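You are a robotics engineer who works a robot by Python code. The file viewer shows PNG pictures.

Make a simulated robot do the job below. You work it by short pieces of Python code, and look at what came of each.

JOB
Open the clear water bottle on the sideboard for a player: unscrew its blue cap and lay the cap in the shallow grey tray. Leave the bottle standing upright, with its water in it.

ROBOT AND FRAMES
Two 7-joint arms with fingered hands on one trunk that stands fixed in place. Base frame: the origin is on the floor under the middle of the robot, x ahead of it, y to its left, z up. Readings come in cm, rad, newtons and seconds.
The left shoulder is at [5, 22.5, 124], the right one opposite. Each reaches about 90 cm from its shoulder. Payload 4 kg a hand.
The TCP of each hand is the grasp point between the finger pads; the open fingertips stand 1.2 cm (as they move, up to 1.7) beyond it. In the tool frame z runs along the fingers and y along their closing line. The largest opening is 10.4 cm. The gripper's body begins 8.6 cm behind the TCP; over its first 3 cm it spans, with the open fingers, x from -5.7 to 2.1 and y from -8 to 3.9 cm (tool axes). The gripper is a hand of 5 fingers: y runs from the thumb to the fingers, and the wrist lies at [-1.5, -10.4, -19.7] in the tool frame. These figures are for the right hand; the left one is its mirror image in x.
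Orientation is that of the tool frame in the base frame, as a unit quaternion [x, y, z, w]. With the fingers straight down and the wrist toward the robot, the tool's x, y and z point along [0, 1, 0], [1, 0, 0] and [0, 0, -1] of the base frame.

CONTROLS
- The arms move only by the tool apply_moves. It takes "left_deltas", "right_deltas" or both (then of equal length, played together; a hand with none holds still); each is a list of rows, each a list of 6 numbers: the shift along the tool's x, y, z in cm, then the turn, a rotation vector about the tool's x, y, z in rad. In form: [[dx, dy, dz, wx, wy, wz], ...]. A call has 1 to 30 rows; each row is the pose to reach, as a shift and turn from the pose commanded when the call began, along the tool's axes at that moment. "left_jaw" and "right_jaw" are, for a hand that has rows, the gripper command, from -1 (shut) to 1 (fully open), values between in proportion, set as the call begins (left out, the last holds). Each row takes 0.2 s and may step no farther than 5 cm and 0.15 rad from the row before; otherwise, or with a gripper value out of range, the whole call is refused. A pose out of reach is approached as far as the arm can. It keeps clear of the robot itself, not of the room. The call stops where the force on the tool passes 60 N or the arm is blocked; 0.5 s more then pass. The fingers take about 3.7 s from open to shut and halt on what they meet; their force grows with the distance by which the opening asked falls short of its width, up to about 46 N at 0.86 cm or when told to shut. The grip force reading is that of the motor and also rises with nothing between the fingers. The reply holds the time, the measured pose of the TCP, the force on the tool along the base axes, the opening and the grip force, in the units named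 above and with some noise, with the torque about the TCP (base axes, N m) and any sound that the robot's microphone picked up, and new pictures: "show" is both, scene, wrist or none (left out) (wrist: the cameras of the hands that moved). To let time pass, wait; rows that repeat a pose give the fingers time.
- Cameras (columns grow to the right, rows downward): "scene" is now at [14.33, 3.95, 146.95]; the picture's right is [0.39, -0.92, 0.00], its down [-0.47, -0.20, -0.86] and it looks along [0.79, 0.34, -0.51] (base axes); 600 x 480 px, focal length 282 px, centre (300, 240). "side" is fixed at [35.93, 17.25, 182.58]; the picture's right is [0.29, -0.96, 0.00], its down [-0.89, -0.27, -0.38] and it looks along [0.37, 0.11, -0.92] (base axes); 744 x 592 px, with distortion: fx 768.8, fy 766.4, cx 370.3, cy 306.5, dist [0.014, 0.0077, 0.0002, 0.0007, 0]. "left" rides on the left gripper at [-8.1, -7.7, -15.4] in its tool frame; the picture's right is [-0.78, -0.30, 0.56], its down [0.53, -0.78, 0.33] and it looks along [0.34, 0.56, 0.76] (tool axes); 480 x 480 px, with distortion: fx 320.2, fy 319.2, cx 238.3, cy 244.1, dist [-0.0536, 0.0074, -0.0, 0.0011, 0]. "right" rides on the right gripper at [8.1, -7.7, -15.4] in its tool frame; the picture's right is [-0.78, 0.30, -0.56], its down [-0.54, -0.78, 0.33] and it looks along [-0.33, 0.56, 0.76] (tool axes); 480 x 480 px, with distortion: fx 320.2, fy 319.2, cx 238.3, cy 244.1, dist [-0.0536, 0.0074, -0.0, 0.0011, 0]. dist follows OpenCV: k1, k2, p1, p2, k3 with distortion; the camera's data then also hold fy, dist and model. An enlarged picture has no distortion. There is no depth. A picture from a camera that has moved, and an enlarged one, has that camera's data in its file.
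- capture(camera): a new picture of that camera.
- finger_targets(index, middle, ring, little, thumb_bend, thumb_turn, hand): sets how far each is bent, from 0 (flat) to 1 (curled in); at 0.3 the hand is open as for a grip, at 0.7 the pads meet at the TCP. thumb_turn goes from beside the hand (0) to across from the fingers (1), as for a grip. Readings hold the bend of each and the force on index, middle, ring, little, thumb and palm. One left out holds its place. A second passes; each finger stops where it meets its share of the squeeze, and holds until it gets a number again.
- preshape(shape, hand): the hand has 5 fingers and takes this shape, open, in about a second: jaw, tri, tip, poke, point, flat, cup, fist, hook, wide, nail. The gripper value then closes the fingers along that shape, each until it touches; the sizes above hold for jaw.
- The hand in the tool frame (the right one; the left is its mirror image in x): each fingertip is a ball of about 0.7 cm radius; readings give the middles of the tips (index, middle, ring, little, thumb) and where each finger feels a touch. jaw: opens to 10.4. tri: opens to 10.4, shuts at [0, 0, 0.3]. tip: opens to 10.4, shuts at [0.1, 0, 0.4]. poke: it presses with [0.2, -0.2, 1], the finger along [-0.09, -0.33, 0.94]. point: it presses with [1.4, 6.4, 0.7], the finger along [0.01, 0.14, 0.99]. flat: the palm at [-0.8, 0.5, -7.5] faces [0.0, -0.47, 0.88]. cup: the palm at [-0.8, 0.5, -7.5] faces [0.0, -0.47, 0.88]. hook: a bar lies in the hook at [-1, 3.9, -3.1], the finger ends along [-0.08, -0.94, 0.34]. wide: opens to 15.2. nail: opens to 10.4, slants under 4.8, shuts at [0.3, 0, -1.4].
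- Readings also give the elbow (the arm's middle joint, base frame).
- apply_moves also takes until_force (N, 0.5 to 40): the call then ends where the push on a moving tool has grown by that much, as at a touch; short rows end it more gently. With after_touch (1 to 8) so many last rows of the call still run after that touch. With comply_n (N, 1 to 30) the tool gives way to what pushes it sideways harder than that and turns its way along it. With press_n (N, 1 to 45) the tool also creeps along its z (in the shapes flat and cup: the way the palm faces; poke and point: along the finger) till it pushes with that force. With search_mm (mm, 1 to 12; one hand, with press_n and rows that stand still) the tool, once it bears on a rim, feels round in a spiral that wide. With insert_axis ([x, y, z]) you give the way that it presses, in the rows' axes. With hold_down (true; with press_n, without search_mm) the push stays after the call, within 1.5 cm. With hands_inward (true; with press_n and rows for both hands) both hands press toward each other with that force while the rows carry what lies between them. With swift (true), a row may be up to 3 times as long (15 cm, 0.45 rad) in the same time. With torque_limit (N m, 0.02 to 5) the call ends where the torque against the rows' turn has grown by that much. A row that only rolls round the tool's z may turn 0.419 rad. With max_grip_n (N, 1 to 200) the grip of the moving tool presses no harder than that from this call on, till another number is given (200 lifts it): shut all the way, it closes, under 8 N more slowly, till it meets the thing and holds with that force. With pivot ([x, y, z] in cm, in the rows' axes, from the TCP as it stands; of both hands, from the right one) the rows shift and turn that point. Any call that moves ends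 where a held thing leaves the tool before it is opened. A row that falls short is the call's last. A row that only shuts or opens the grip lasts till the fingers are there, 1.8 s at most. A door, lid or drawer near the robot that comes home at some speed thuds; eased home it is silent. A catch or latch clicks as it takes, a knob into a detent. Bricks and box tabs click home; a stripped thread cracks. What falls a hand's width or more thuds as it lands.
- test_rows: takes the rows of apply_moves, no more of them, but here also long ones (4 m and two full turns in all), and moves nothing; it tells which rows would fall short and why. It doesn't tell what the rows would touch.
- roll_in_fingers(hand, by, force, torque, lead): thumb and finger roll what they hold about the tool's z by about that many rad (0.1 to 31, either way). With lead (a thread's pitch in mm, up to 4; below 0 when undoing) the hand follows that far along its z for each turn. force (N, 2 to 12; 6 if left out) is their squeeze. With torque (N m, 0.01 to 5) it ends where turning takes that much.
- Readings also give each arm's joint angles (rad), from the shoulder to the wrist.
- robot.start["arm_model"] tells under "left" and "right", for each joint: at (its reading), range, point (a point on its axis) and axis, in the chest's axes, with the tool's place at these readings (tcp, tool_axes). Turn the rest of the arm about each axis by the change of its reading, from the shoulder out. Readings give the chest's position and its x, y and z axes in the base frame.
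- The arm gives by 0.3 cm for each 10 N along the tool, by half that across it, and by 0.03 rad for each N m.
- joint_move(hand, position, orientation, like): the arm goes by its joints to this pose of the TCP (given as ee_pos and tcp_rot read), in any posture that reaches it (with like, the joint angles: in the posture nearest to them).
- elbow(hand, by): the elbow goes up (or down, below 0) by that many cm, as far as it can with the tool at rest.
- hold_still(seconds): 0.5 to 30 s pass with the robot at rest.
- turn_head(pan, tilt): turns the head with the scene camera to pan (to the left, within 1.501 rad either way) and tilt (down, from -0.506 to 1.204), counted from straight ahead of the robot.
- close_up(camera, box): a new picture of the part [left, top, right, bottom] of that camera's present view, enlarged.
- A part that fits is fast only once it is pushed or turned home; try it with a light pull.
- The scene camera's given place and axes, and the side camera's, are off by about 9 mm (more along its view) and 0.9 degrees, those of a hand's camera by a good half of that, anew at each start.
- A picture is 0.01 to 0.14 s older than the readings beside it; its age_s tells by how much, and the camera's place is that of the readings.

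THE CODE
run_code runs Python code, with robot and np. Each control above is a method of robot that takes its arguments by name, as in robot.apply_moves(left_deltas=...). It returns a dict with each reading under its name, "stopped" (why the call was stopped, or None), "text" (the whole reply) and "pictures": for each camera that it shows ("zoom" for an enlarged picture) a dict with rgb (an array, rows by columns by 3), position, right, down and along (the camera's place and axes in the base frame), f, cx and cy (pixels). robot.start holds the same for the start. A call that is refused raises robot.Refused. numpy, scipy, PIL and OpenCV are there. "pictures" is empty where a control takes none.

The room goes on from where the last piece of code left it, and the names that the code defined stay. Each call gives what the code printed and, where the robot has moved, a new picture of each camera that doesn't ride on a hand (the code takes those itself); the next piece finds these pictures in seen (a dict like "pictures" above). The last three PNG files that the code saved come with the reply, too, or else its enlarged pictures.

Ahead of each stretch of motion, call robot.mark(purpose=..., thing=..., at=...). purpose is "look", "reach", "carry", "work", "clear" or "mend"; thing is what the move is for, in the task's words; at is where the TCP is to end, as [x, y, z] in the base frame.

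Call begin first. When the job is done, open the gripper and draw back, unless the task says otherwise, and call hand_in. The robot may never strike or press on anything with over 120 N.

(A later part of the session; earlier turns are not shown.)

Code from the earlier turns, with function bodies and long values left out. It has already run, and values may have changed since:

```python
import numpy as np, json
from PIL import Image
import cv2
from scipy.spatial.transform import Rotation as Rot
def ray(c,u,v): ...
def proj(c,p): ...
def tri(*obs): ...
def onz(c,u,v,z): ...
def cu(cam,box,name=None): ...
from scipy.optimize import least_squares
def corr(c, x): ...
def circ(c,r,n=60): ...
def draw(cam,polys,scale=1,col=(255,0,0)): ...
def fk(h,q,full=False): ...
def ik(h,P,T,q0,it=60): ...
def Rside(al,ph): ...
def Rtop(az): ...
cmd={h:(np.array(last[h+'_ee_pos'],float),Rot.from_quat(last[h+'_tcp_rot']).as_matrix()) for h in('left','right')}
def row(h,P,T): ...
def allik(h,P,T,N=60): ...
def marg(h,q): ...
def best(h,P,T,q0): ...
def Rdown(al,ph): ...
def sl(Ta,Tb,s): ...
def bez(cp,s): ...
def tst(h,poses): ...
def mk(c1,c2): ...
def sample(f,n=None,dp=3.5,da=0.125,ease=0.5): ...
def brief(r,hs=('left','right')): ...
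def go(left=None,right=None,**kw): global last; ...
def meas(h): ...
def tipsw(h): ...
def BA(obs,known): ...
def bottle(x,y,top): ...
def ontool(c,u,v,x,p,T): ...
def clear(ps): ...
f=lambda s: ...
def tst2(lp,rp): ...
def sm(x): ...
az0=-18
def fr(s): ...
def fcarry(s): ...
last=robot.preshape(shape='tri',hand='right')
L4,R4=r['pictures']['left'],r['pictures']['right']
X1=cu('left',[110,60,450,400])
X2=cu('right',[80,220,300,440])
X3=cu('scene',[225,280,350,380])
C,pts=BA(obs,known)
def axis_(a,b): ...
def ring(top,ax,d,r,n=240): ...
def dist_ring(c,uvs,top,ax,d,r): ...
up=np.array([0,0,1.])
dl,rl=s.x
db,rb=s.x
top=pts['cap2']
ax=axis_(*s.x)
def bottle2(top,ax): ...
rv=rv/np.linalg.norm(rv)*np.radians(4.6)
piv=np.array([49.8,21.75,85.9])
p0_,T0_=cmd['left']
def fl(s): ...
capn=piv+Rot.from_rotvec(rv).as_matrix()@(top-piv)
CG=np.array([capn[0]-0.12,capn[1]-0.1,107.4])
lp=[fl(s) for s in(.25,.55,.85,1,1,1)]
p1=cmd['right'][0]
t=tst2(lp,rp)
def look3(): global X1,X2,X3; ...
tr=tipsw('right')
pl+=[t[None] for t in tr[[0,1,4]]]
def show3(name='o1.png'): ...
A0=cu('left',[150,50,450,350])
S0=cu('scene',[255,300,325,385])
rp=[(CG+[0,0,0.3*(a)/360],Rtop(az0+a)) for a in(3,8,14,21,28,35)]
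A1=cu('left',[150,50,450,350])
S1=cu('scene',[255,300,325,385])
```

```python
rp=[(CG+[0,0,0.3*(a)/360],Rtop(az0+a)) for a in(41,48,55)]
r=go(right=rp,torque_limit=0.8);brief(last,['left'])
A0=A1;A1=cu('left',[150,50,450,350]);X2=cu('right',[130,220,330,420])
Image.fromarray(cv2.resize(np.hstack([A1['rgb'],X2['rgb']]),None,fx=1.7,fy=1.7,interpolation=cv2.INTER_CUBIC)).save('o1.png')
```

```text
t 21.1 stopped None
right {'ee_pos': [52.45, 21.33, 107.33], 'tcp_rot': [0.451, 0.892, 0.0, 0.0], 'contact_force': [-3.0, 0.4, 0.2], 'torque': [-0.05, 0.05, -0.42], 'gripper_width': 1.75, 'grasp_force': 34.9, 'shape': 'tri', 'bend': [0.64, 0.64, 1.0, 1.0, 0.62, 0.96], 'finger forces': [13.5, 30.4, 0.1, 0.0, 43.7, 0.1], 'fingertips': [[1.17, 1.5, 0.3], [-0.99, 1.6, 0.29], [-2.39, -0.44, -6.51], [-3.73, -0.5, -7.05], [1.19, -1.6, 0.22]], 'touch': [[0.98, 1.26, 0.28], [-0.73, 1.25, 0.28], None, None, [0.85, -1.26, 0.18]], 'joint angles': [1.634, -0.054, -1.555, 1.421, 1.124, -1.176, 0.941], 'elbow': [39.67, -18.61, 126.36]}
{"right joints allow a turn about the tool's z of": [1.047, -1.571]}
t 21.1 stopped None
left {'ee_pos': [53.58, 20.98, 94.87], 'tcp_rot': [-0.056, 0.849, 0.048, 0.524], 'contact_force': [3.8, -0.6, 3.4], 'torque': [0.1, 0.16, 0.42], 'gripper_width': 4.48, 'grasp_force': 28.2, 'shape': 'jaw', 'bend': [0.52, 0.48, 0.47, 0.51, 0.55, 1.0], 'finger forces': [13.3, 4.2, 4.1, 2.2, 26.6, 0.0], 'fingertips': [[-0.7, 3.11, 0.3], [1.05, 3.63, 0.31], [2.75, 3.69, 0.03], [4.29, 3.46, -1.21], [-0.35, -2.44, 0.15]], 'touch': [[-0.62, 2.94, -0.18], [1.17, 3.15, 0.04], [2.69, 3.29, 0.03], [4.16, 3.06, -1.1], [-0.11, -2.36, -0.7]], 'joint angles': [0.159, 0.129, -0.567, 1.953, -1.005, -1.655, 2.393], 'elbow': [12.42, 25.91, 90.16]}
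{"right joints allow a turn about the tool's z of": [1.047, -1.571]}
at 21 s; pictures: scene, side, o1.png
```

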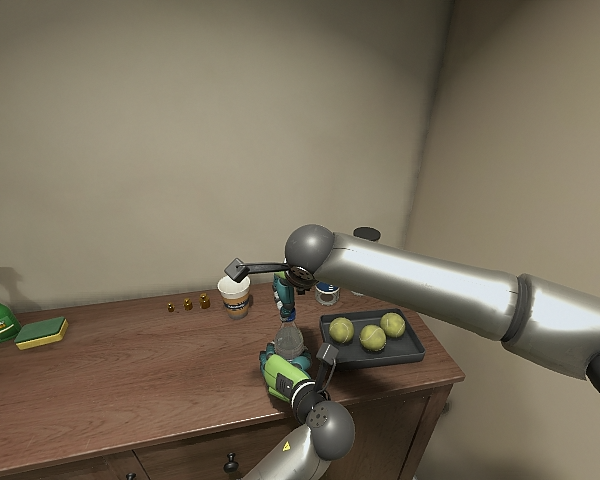

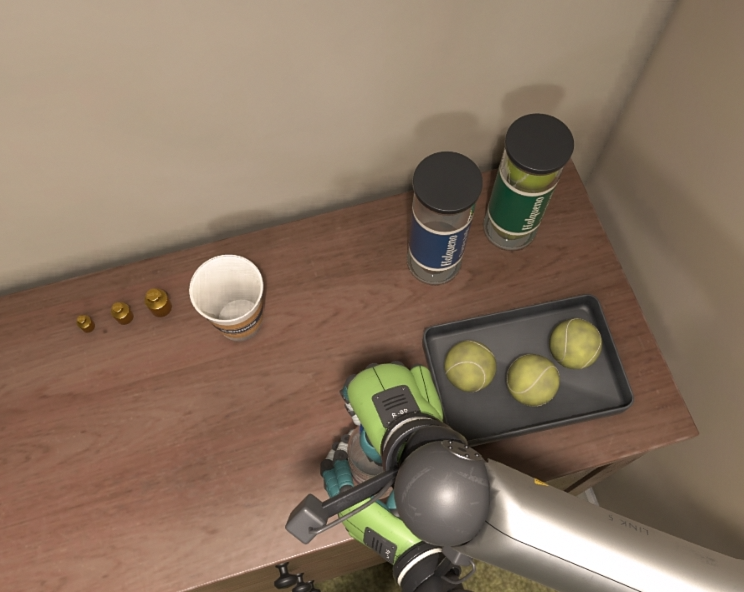

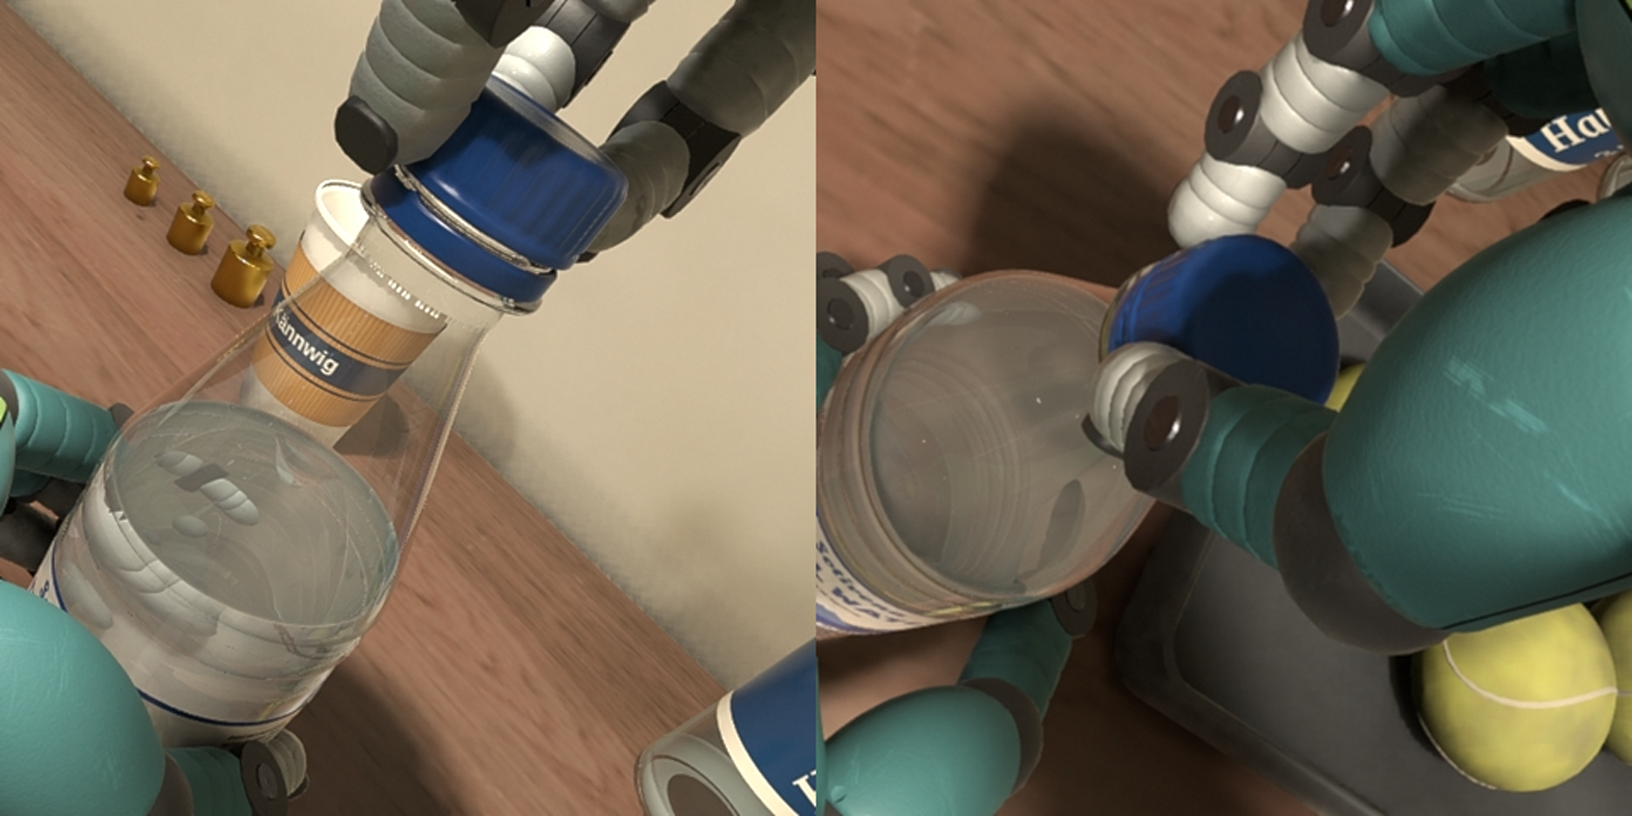

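```python
S0=cu('scene',[255,300,325,385])
r=go(left=[cmd['left']]*2,left_jaw=-1,max_grip_n=200);brief(last,['right'])
A0=A1;A1=cu('left',[150,50,450,350]);S1=cu('scene',[255,300,325,385])
Image.fromarray(cv2.resize(np.hstack([A0['rgb'],A1['rgb']]),None,fx=1.7,fy=1.7,interpolation=cv2.INTER_CUBIC)).save('o1.png')
Image.fromarray(np.hstack([S0['rgb'],S1['rgb']])).save('o2.png')
```

```text
t 21.9 stopped None
left {'ee_pos': [53.65, 21.13, 94.86], 'tcp_rot': [-0.057, 0.85, 0.045, 0.522], 'contact_force': [5.9, -0.4, 2.9], 'mean force': [5.49, -0.45, 2.88], 'torque': [0.03, 0.15, 0.24], 'gripper_width': 4.14, 'grasp_force': 45.9, 'shape': 'jaw', 'bend': [0.53, 0.5, 0.48, 0.51, 0.55, 1.0], 'finger forces': [23.2, 10.8, 6.7, 4.2, 45.2, 0.1], 'fingertips': [[-0.84, 3.04, 0.27], [1.01, 3.43, 0.33], [2.75, 3.69, 0.03], [4.24, 3.54, -1.25], [-0.22, -2.46, 0.22]], 'touch': [[-0.78, 2.67, 0.03], [1.14, 2.92, 0.09], [2.7, 3.2, -0.04], [4.16, 3.17, -1.09], [-0.11, -2.29, -0.67]], 'joint angles': [0.161, 0.129, -0.565, 1.953, -1.002, -1.653, 2.389], 'elbow': [12.42, 25.91, 90.16]}
{"left joints allow a turn about the tool's z of": [6.283, -0.698]}
t 21.9 stopped None
right {'ee_pos': [52.45, 21.35, 107.34], 'tcp_rot': [0.449, 0.893, -0.002, -0.001], 'contact_force': [-3.4, 0.4, -0.7], 'mean force': [-3.72, 0.11, 0.0], 'torque': [0.0, 0.06, -0.33], 'gripper_width': 1.91, 'grasp_force': 35.2, 'shape': 'tri', 'bend': [0.63, 0.63, 1.0, 1.0, 0.62, 0.96], 'finger forces': [13.4, 28.2, 0.0, 0.0, 39.4, 0.0], 'fingertips': [[0.93, 1.72, 0.25], [-1.09, 1.61, 0.34], [-2.39, -0.44, -6.51], [-3.73, -0.5, -7.05], [1.08, -1.51, 0.24]], 'touch': [[0.73, 1.23, 0.3], [-0.86, 1.41, 0.29], None, None, [0.78, -1.27, 0.07]], 'joint angles': [1.634, -0.052, -1.553, 1.419, 1.127, -1.175, 0.932], 'elbow': [39.67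, -18.61, 126.36]}
{"left joints allow a turn about the tool's z of": [6.283, -0.698]}
at 22 s; pictures: scene, side, o1.png, o2.png
```

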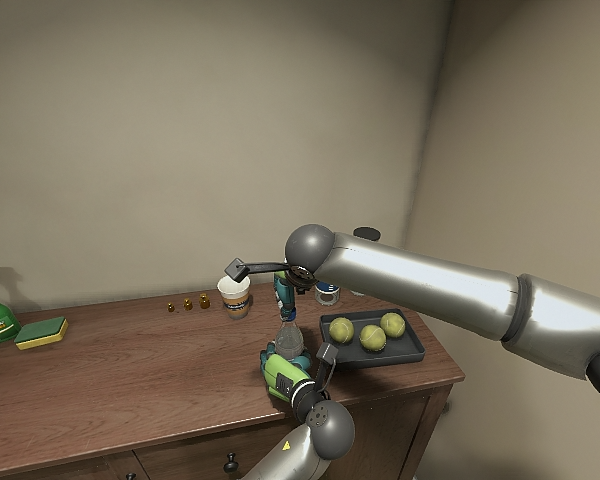

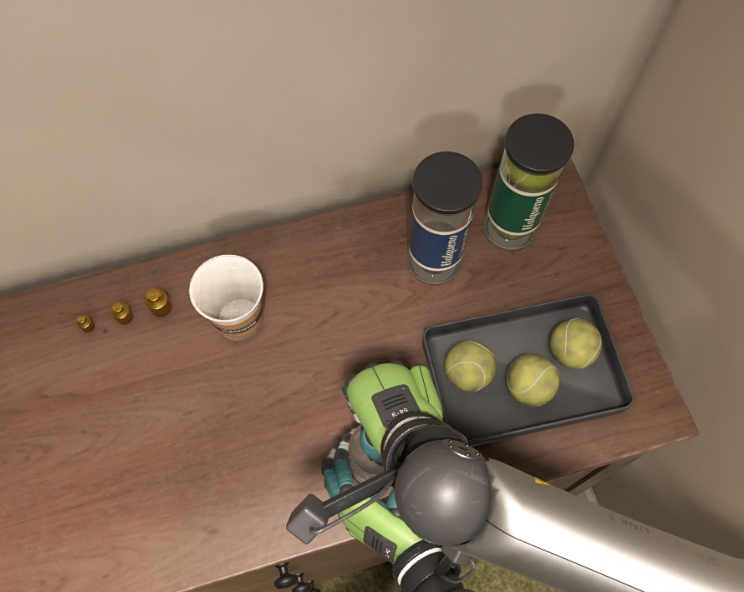

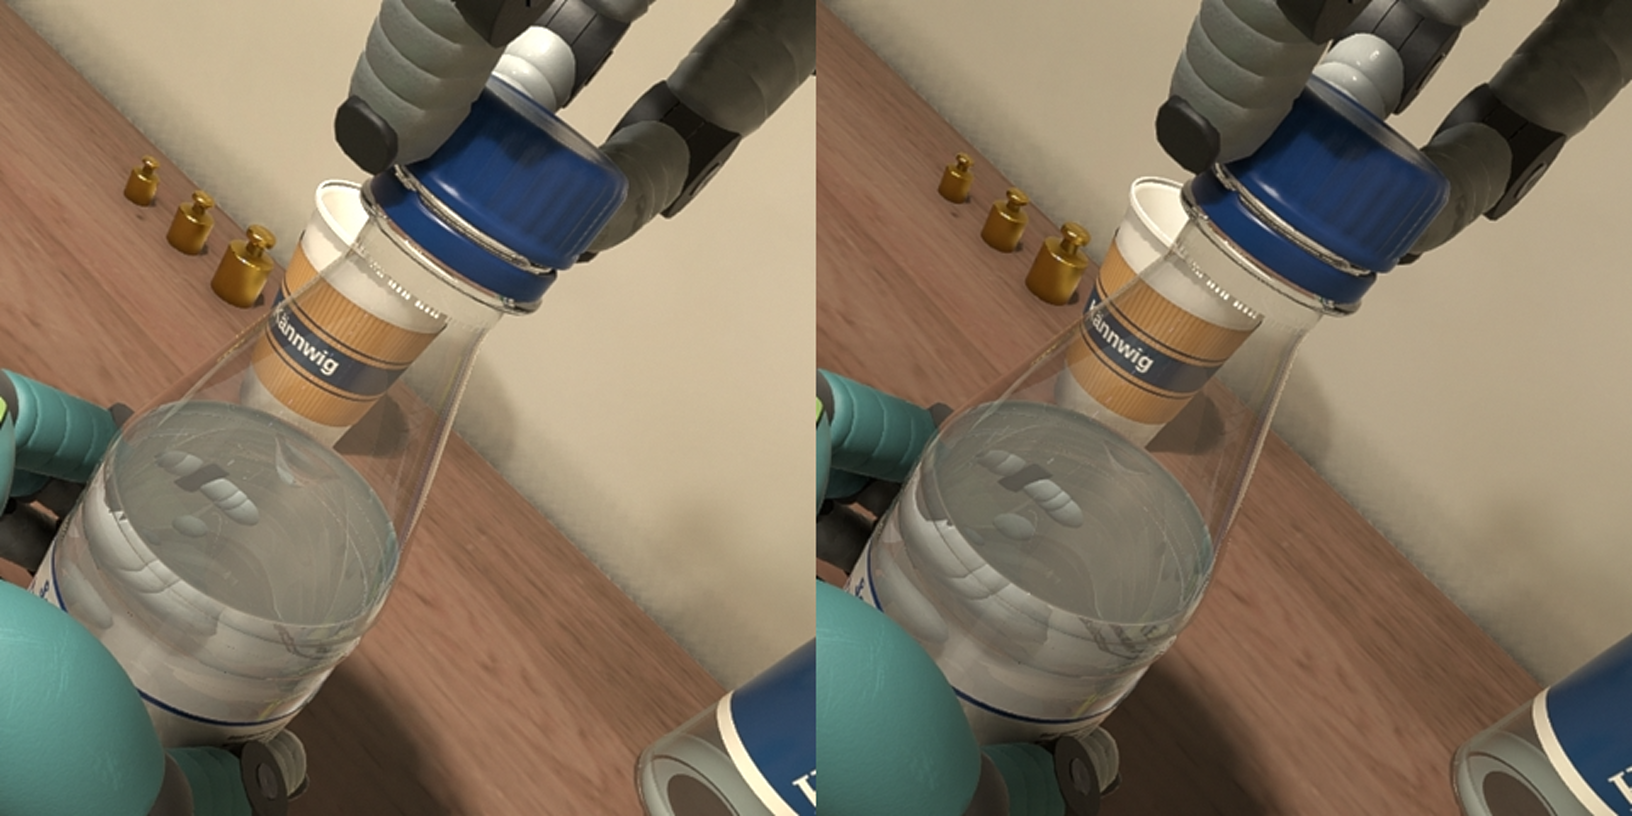

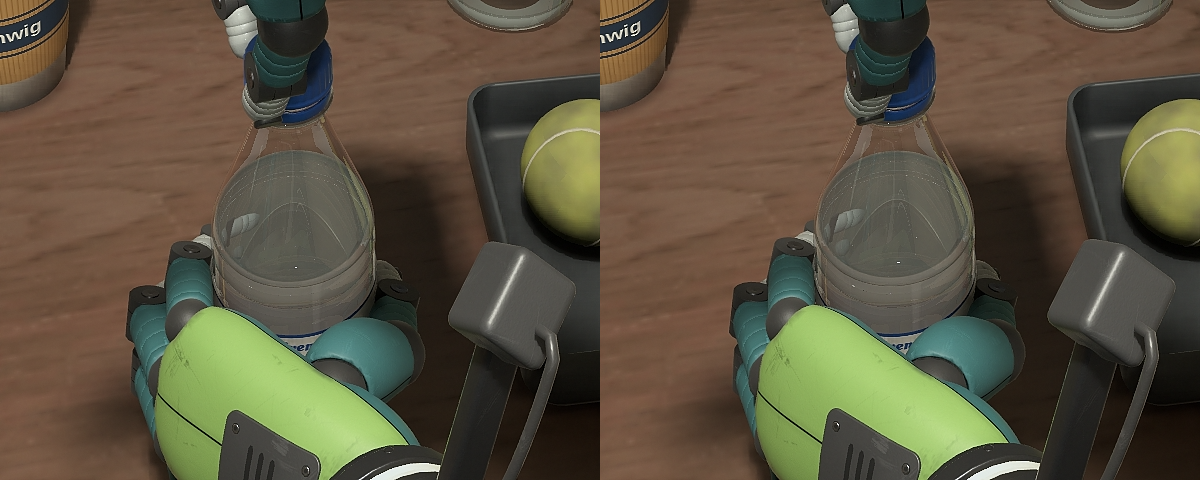

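```python
CG=CG+[-0.1,0,0]
rp=[(CG+[0,0,0.3*(a)/360],Rtop(az0+a)) for a in(62,70,77)]
r=go(right=rp,torque_limit=0.8);brief(last,['left'])
A0=A1;A1=cu('left',[150,50,450,350]);X2=cu('right',[130,220,330,420]);S0=S1;S1=cu('scene',[255,300,325,385])
Image.fromarray(cv2.resize(np.hstack([A1['rgb'],X2['rgb']]),None,fx=1.7,fy=1.7,interpolation=cv2.INTER_CUBIC)).save('o1.png')
Image.fromarray(np.hstack([S0['rgb'],S1['rgb']])).save('o2.png')
```

```text
t 23.0 stopped None
right {'ee_pos': [52.2, 21.66, 107.67], 'tcp_rot': [0.263, 0.965, 0.003, -0.001], 'contact_force': [-0.3, 6.7, 3.7], 'torque': [0.0, 0.03, 0.02], 'gripper_width': 0.75, 'grasp_force': 0.1, 'shape': 'tri', 'bend': [0.7, 0.7, 0.98, 0.99, 0.7, 1.0], 'finger forces': [0.0, 0.1, 0.0, 0.1, 11.4, 0.0], 'fingertips': [[1.13, 0.75, 0.29], [-0.92, 0.87, 0.21], [-2.46, -0.74, -5.98], [-3.55, -0.84, -6.57], [0.2, 0.5, -0.41]], 'touch': [None, None, None, None, [-0.05, 0.04, -0.13]], 'joint angles': [1.578, -0.014, -1.48, 1.363, 1.326, -1.047, 0.393], 'elbow': [39.86, -20.21, 124.47]}
{"right joints allow a turn about the tool's z of": [1.396, -1.222]}
t 23.0 stopped None
left {'ee_pos': [53.5, 20.71, 95.1], 'tcp_rot': [-0.048, 0.85, 0.049, 0.522], 'contact_force': [1.9, -7.9, 8.7], 'torque': [0.58, 0.15, 0.09], 'gripper_width': 4.01, 'grasp_force': 46.1, 'shape': 'jaw', 'bend': [0.55, 0.51, 0.48, 0.5, 0.58, 1.0], 'finger forces': [20.9, 9.4, 7.3, 6.0, 47.3, 0.1], 'fingertips': [[-0.56, 2.72, 0.32], [1.05, 3.24, 0.25], [2.75, 3.69, 0.03], [4.27, 3.56, -1.23], [0.27, -2.58, 0.19]], 'touch': [[-0.57, 2.37, -0.02], [1.17, 2.87, 0.16], [2.67, 3.34, 0.03], [4.14, 3.26, -1.14], [0.26, -2.49, -0.76]], 'joint angles': [0.161, 0.131, -0.574, 1.958, -1.009, -1.653, 2.379], 'elbow': [12.44, 26.03, 89.85]}
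{"right joints allow a turn about the tool's z of": [1.396, -1.222]}
at 23 s; pictures: scene, side, o1.png, o2.png
```

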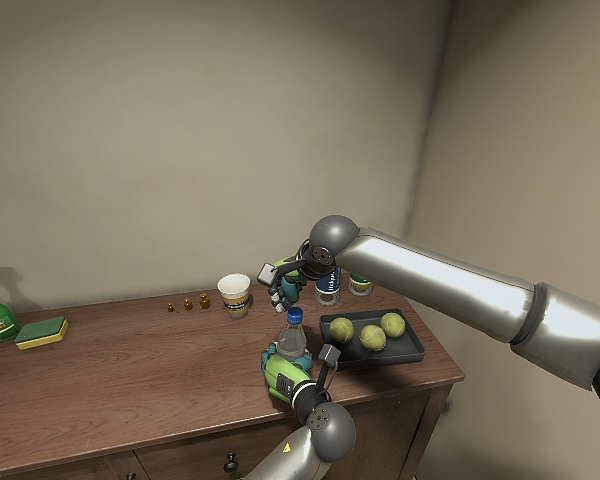

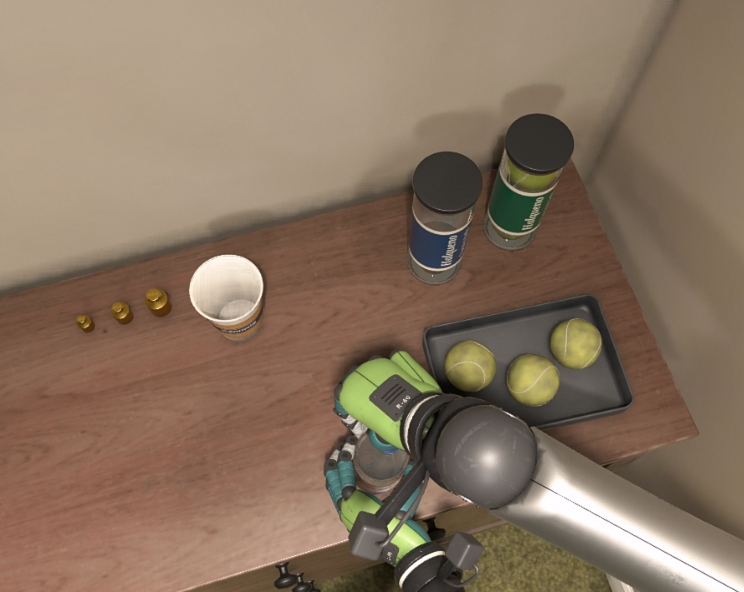

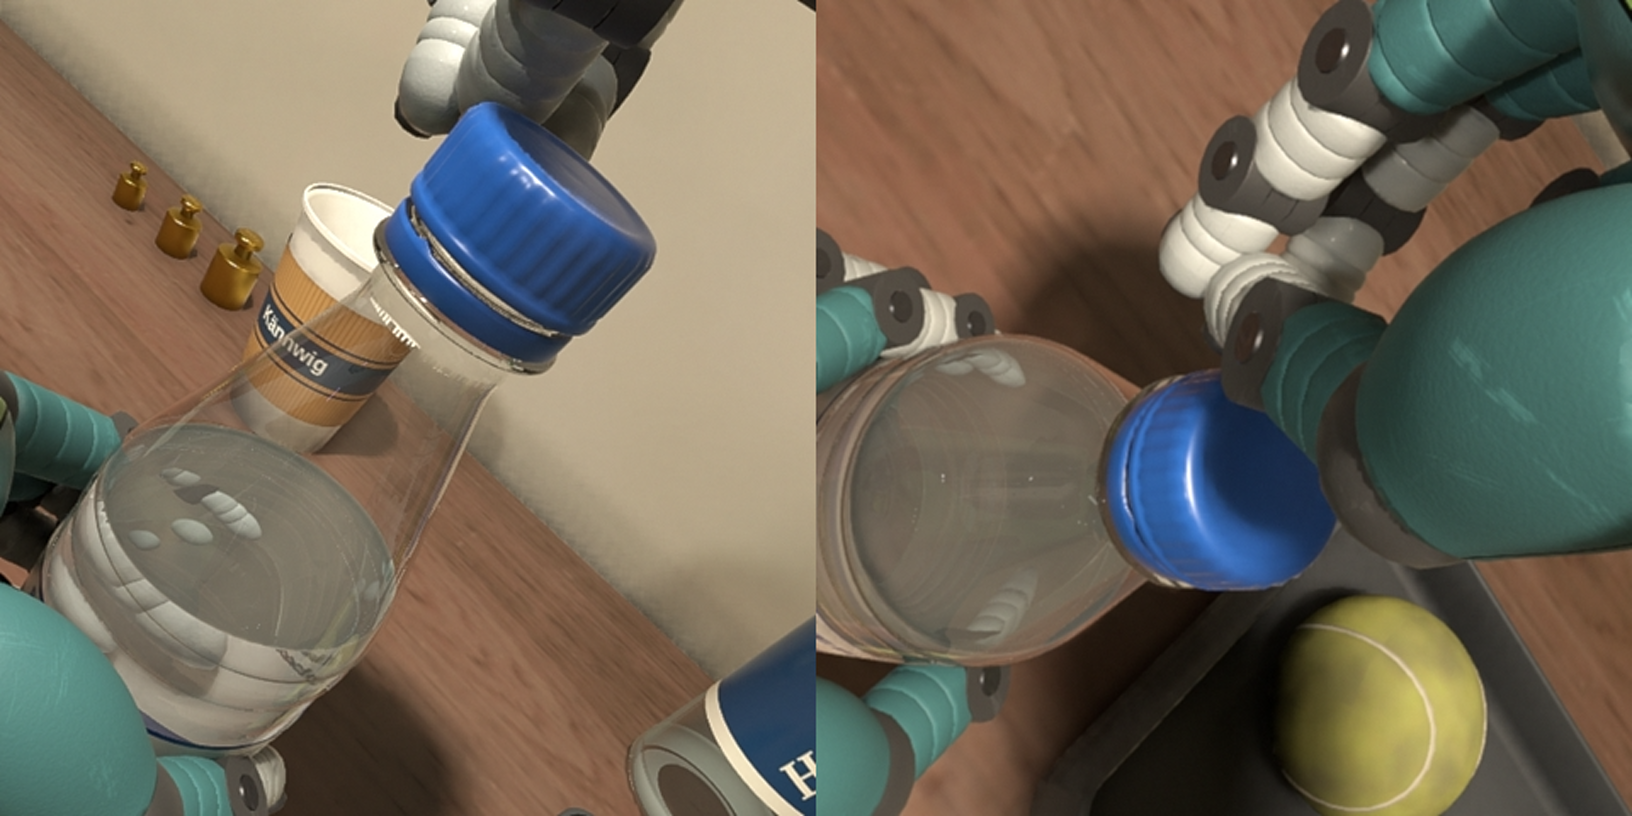

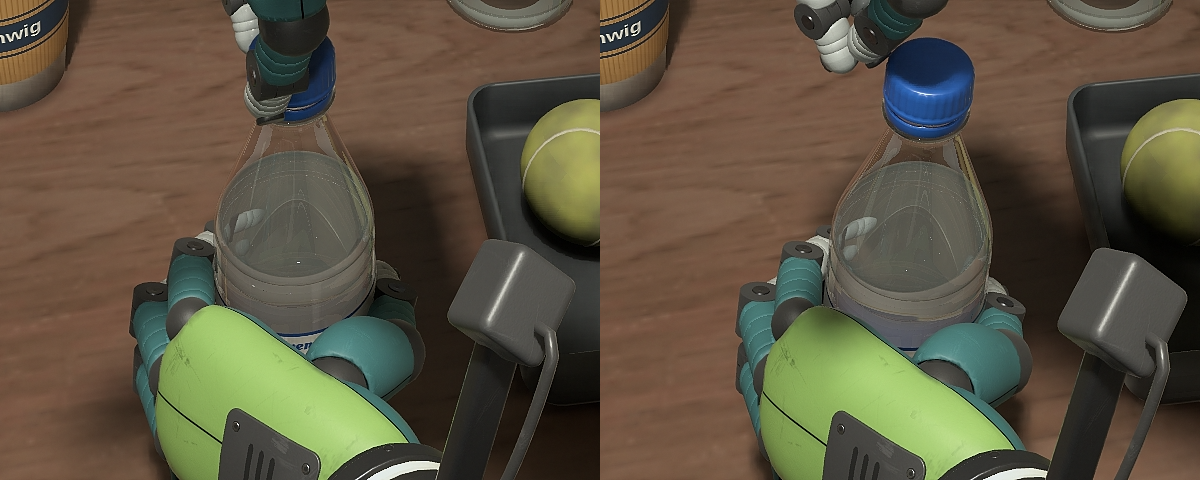

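```python
p,T=cmd['right']
UP=p+[0,0.4,2.6]
robot.mark(purpose='mend',thing='blue cap',at=[float(v) for v in UP])
r=go(right=[(p+[0,0.3,0.6],T),(p+[0,0.4,1.7],T),(UP,T)]);brief(last,['left'])
X1=cu('left',[110,60,450,400]);X2=cu('right',[80,220,300,440]);X3=cu('scene',[225,280,350,380]);K1=cu('left',[285,75,405,195])
Image.fromarray(np.hstack([draw(X1,[],2),draw(K1,[],2)])).save('l1.png')
Image.fromarray(draw(X2,[],2)).save('r1.png')
Image.fromarray(draw(X3,[],2)).save('s1.png')
```

```text
t 24.2 stopped stopped in row 1 (right hand): the held thing left the tool; the commanded pose is now the measured one
right {'ee_pos': [52.39, 21.8, 107.97], 'tcp_rot': [0.265, 0.964, 0.002, 0.0], 'contact_force': [0.6, 2.7, -1.9], 'torque': [0.0, -0.03, -0.02], 'gripper_width': 0.15, 'grasp_force': 34.5, 'shape': 'tri', 'bend': [0.72, 0.74, 0.98, 0.99, 0.82, 1.0], 'finger forces': [4.4, 0.1, 0.0, 0.1, 0.0, 0.0], 'fingertips': [[0.81, 0.14, 0.11], [-0.96, -0.11, -0.37], [-2.5, -0.76, -5.92], [-3.63, -0.75, -6.55], [-0.06, 1.44, -0.69]], 'touch': [[0.54, 0.27, -0.3], None, None, None, None], 'joint angles': [1.58, -0.017, -1.477, 1.356, 1.328, -1.052, 0.389], 'elbow': [39.95, -19.81, 124.47]}
{"right joints allow a turn about the tool's z of": [1.396, -1.222], 'stopped in row 1 (right hand)': 'the held thing left the tool; the commanded pose is now the measured one'}
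t 24.2 stopped stopped in row 1 (right hand): the held thing left the tool; the commanded pose is now the measured one
left {'ee_pos': [53.29, 20.92, 95.08], 'tcp_rot': [-0.047, 0.849, 0.052, 0.523], 'contact_force': [-0.3, -2.8, -2.1], 'torque': [0.35, -0.06, 0.01], 'gripper_width': 3.94, 'grasp_force': 46.2, 'shape': 'jaw', 'bend': [0.55, 0.51, 0.48, 0.5, 0.58, 1.0], 'finger forces': [21.1, 9.1, 6.7, 4.8, 44.3, 0.0], 'fingertips': [[-0.56, 2.72, 0.32], [1.17, 3.22, 0.27], [2.74, 3.61, -0.05], [4.35, 3.46, -1.24], [0.1, -2.48, 0.18]], 'touch': [[-0.49, 2.47, 0.01], [1.15, 2.94, 0.07], [2.87, 3.18, 0.01], [4.25, 3.3, -1.15], [0.22, -2.29, -0.45]], 'joint angles': [0.154, 0.134, -0.579, 1.962, -1.018, -1.653, 2.381], 'elbow': [12.24, 26.09, 89.64]}
{"right joints allow a turn about the tool's z of": [1.396, -1.222], 'stopped in row 1 (right hand)': 'the held thing left the tool; the commanded pose is now the measured one'}
at 24 s; pictures: scene, side, l1.png, r1.png, s1.png
```

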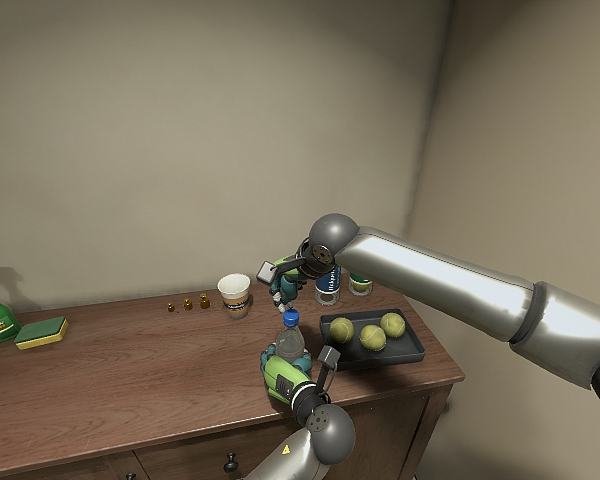

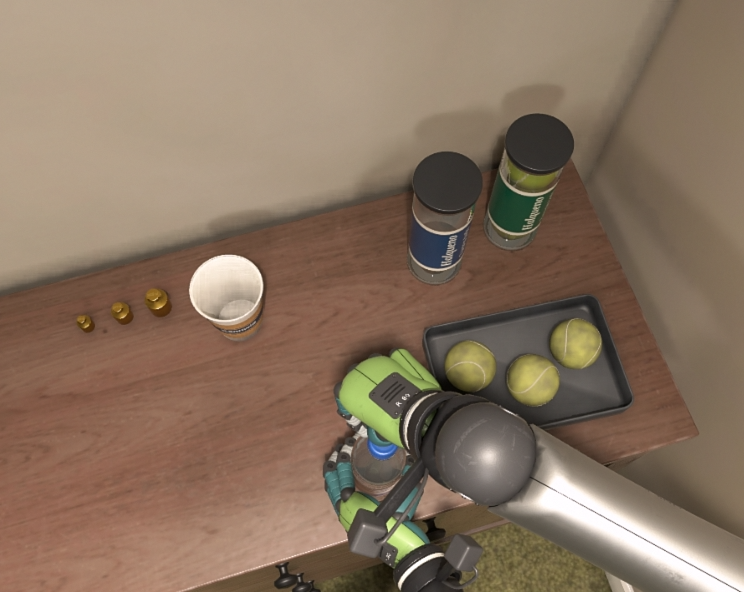

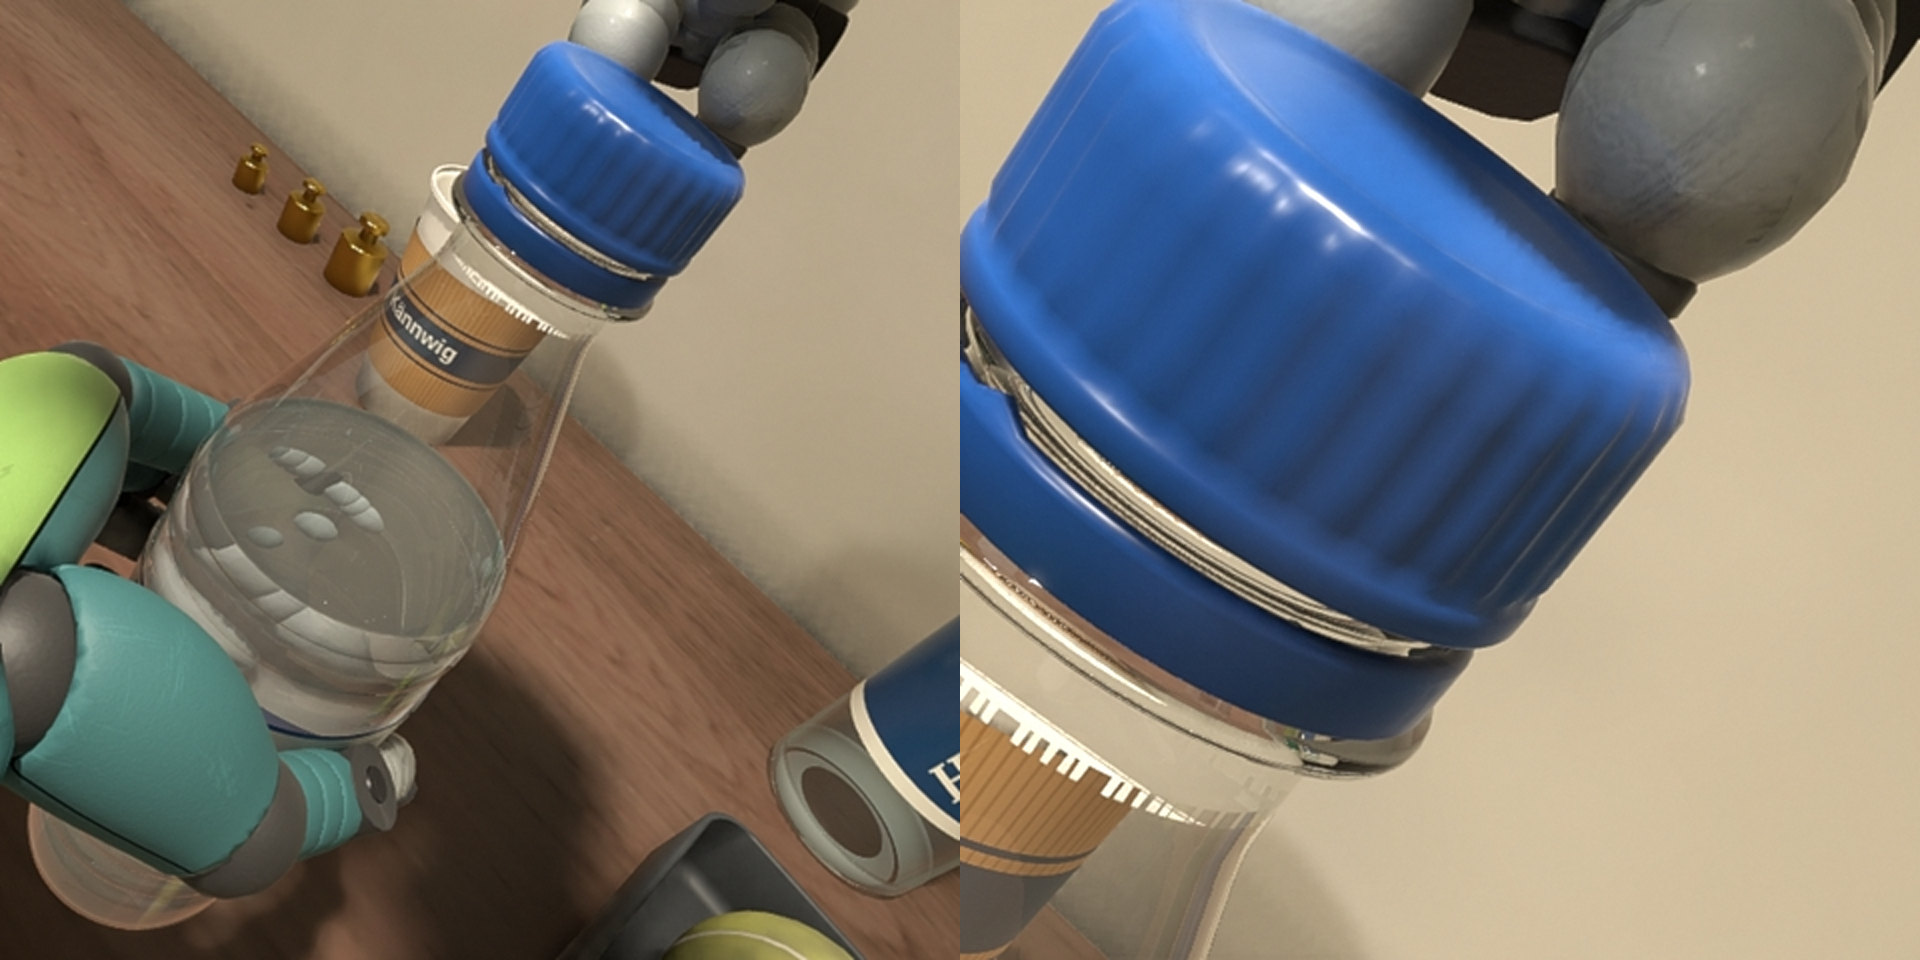

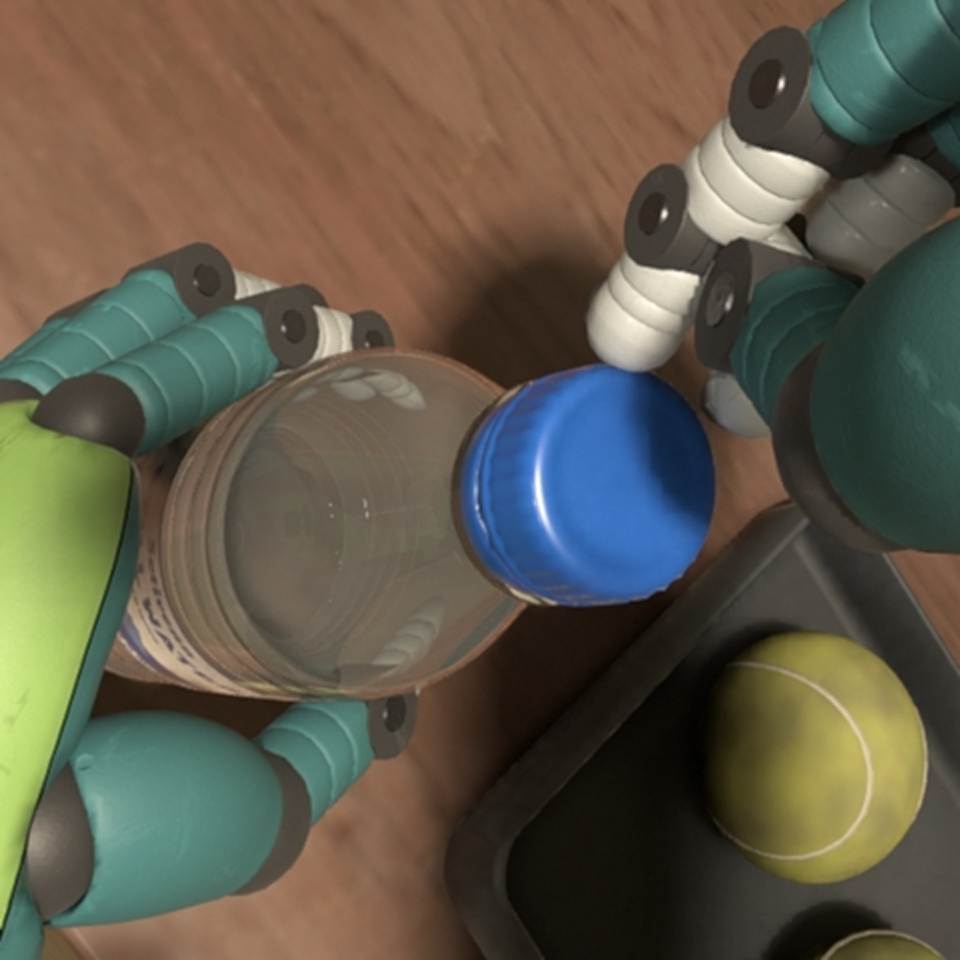

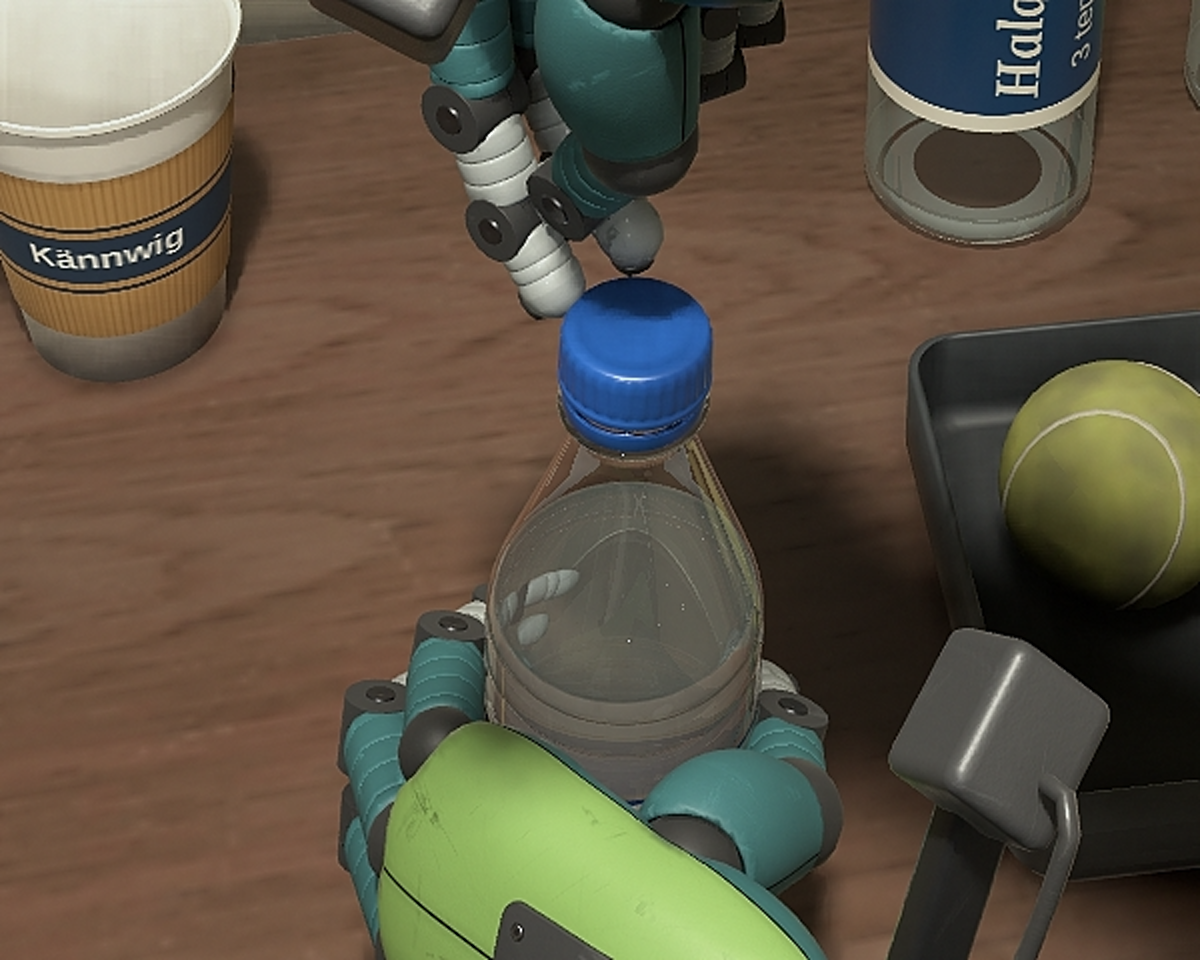

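```python
import os,glob
fs=sorted(glob.glob('*zoom*'));print(fs[-45:])
im=Image.open(fs[-1]);print(im.info)
```

```text
[]
Traceback (most recent call last):
  File "code33", line 4, in <module>
    im=Image.open(fs[-1]);print(im.info)
                  ~~^^^^
IndexError: list index out of range
at 24 s; pictures: none, as the robot has not moved
```

```python
L5=robot.capture(camera='left')['pictures']['left']
def crop(c,u,v,h=60,s=6): return cv2.resize(c['rgb'][v-h:v+h,u-h:u+h],None,fx=s,fy=s,interpolation=cv2.INTER_CUBIC)
Image.fromarray(np.hstack([crop(L4,338,123),crop(L5,332,120)])).save('o1.png')
top,e=tri((corr(X1,C['left']),652/2,105/2),(corr(X2,C['right']),622/2,478/2),(corr(X3,C['scene']),636/2,324/2));print(top,e)
lab=[(corr(X1,C['left']),np.array([(268,717),(330,734),(375,733)])/2),(corr(X3,C['scene']),np.array([(635,803)])/2)]
base=[(corr(X1,C['left']),np.array([(28,820),(55,890),(130,929),(200,912)])/2)]
s=least_squares(lambda x:np.concatenate([dist_ring(c,u,top,axis_(*x),dl,rl) for c,u in lab]+[dist_ring(c,u,top,axis_(*x),db,rb) for c,u in base]),[0,0])
ax=axis_(*s.x);print('axis',ax,np.degrees(np.arccos(ax[2])),s.fun.round(2),'base',top-21.5*ax)
pl=bottle2(top,ax)
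Image.fromarray(np.hstack([draw(corr(X1,C['left']),pl),draw(corr(X2,C['right']),pl),draw(corr(X3,C['scene']),pl)])).save('o2.png')
```

```text
[ 51.29  20.35 107.63] [0.12, 0.06, 0.15]
axis [ 0.01088904 -0.04998908  0.9986904 ] 2.9326072488194006 [-0.12 -0.07  0.04  0.07  0.04 -0.01 -0.    0.06] base [51.05588554 21.4247652  86.15815634]
at 24 s; pictures: o1.png, o2.png
```

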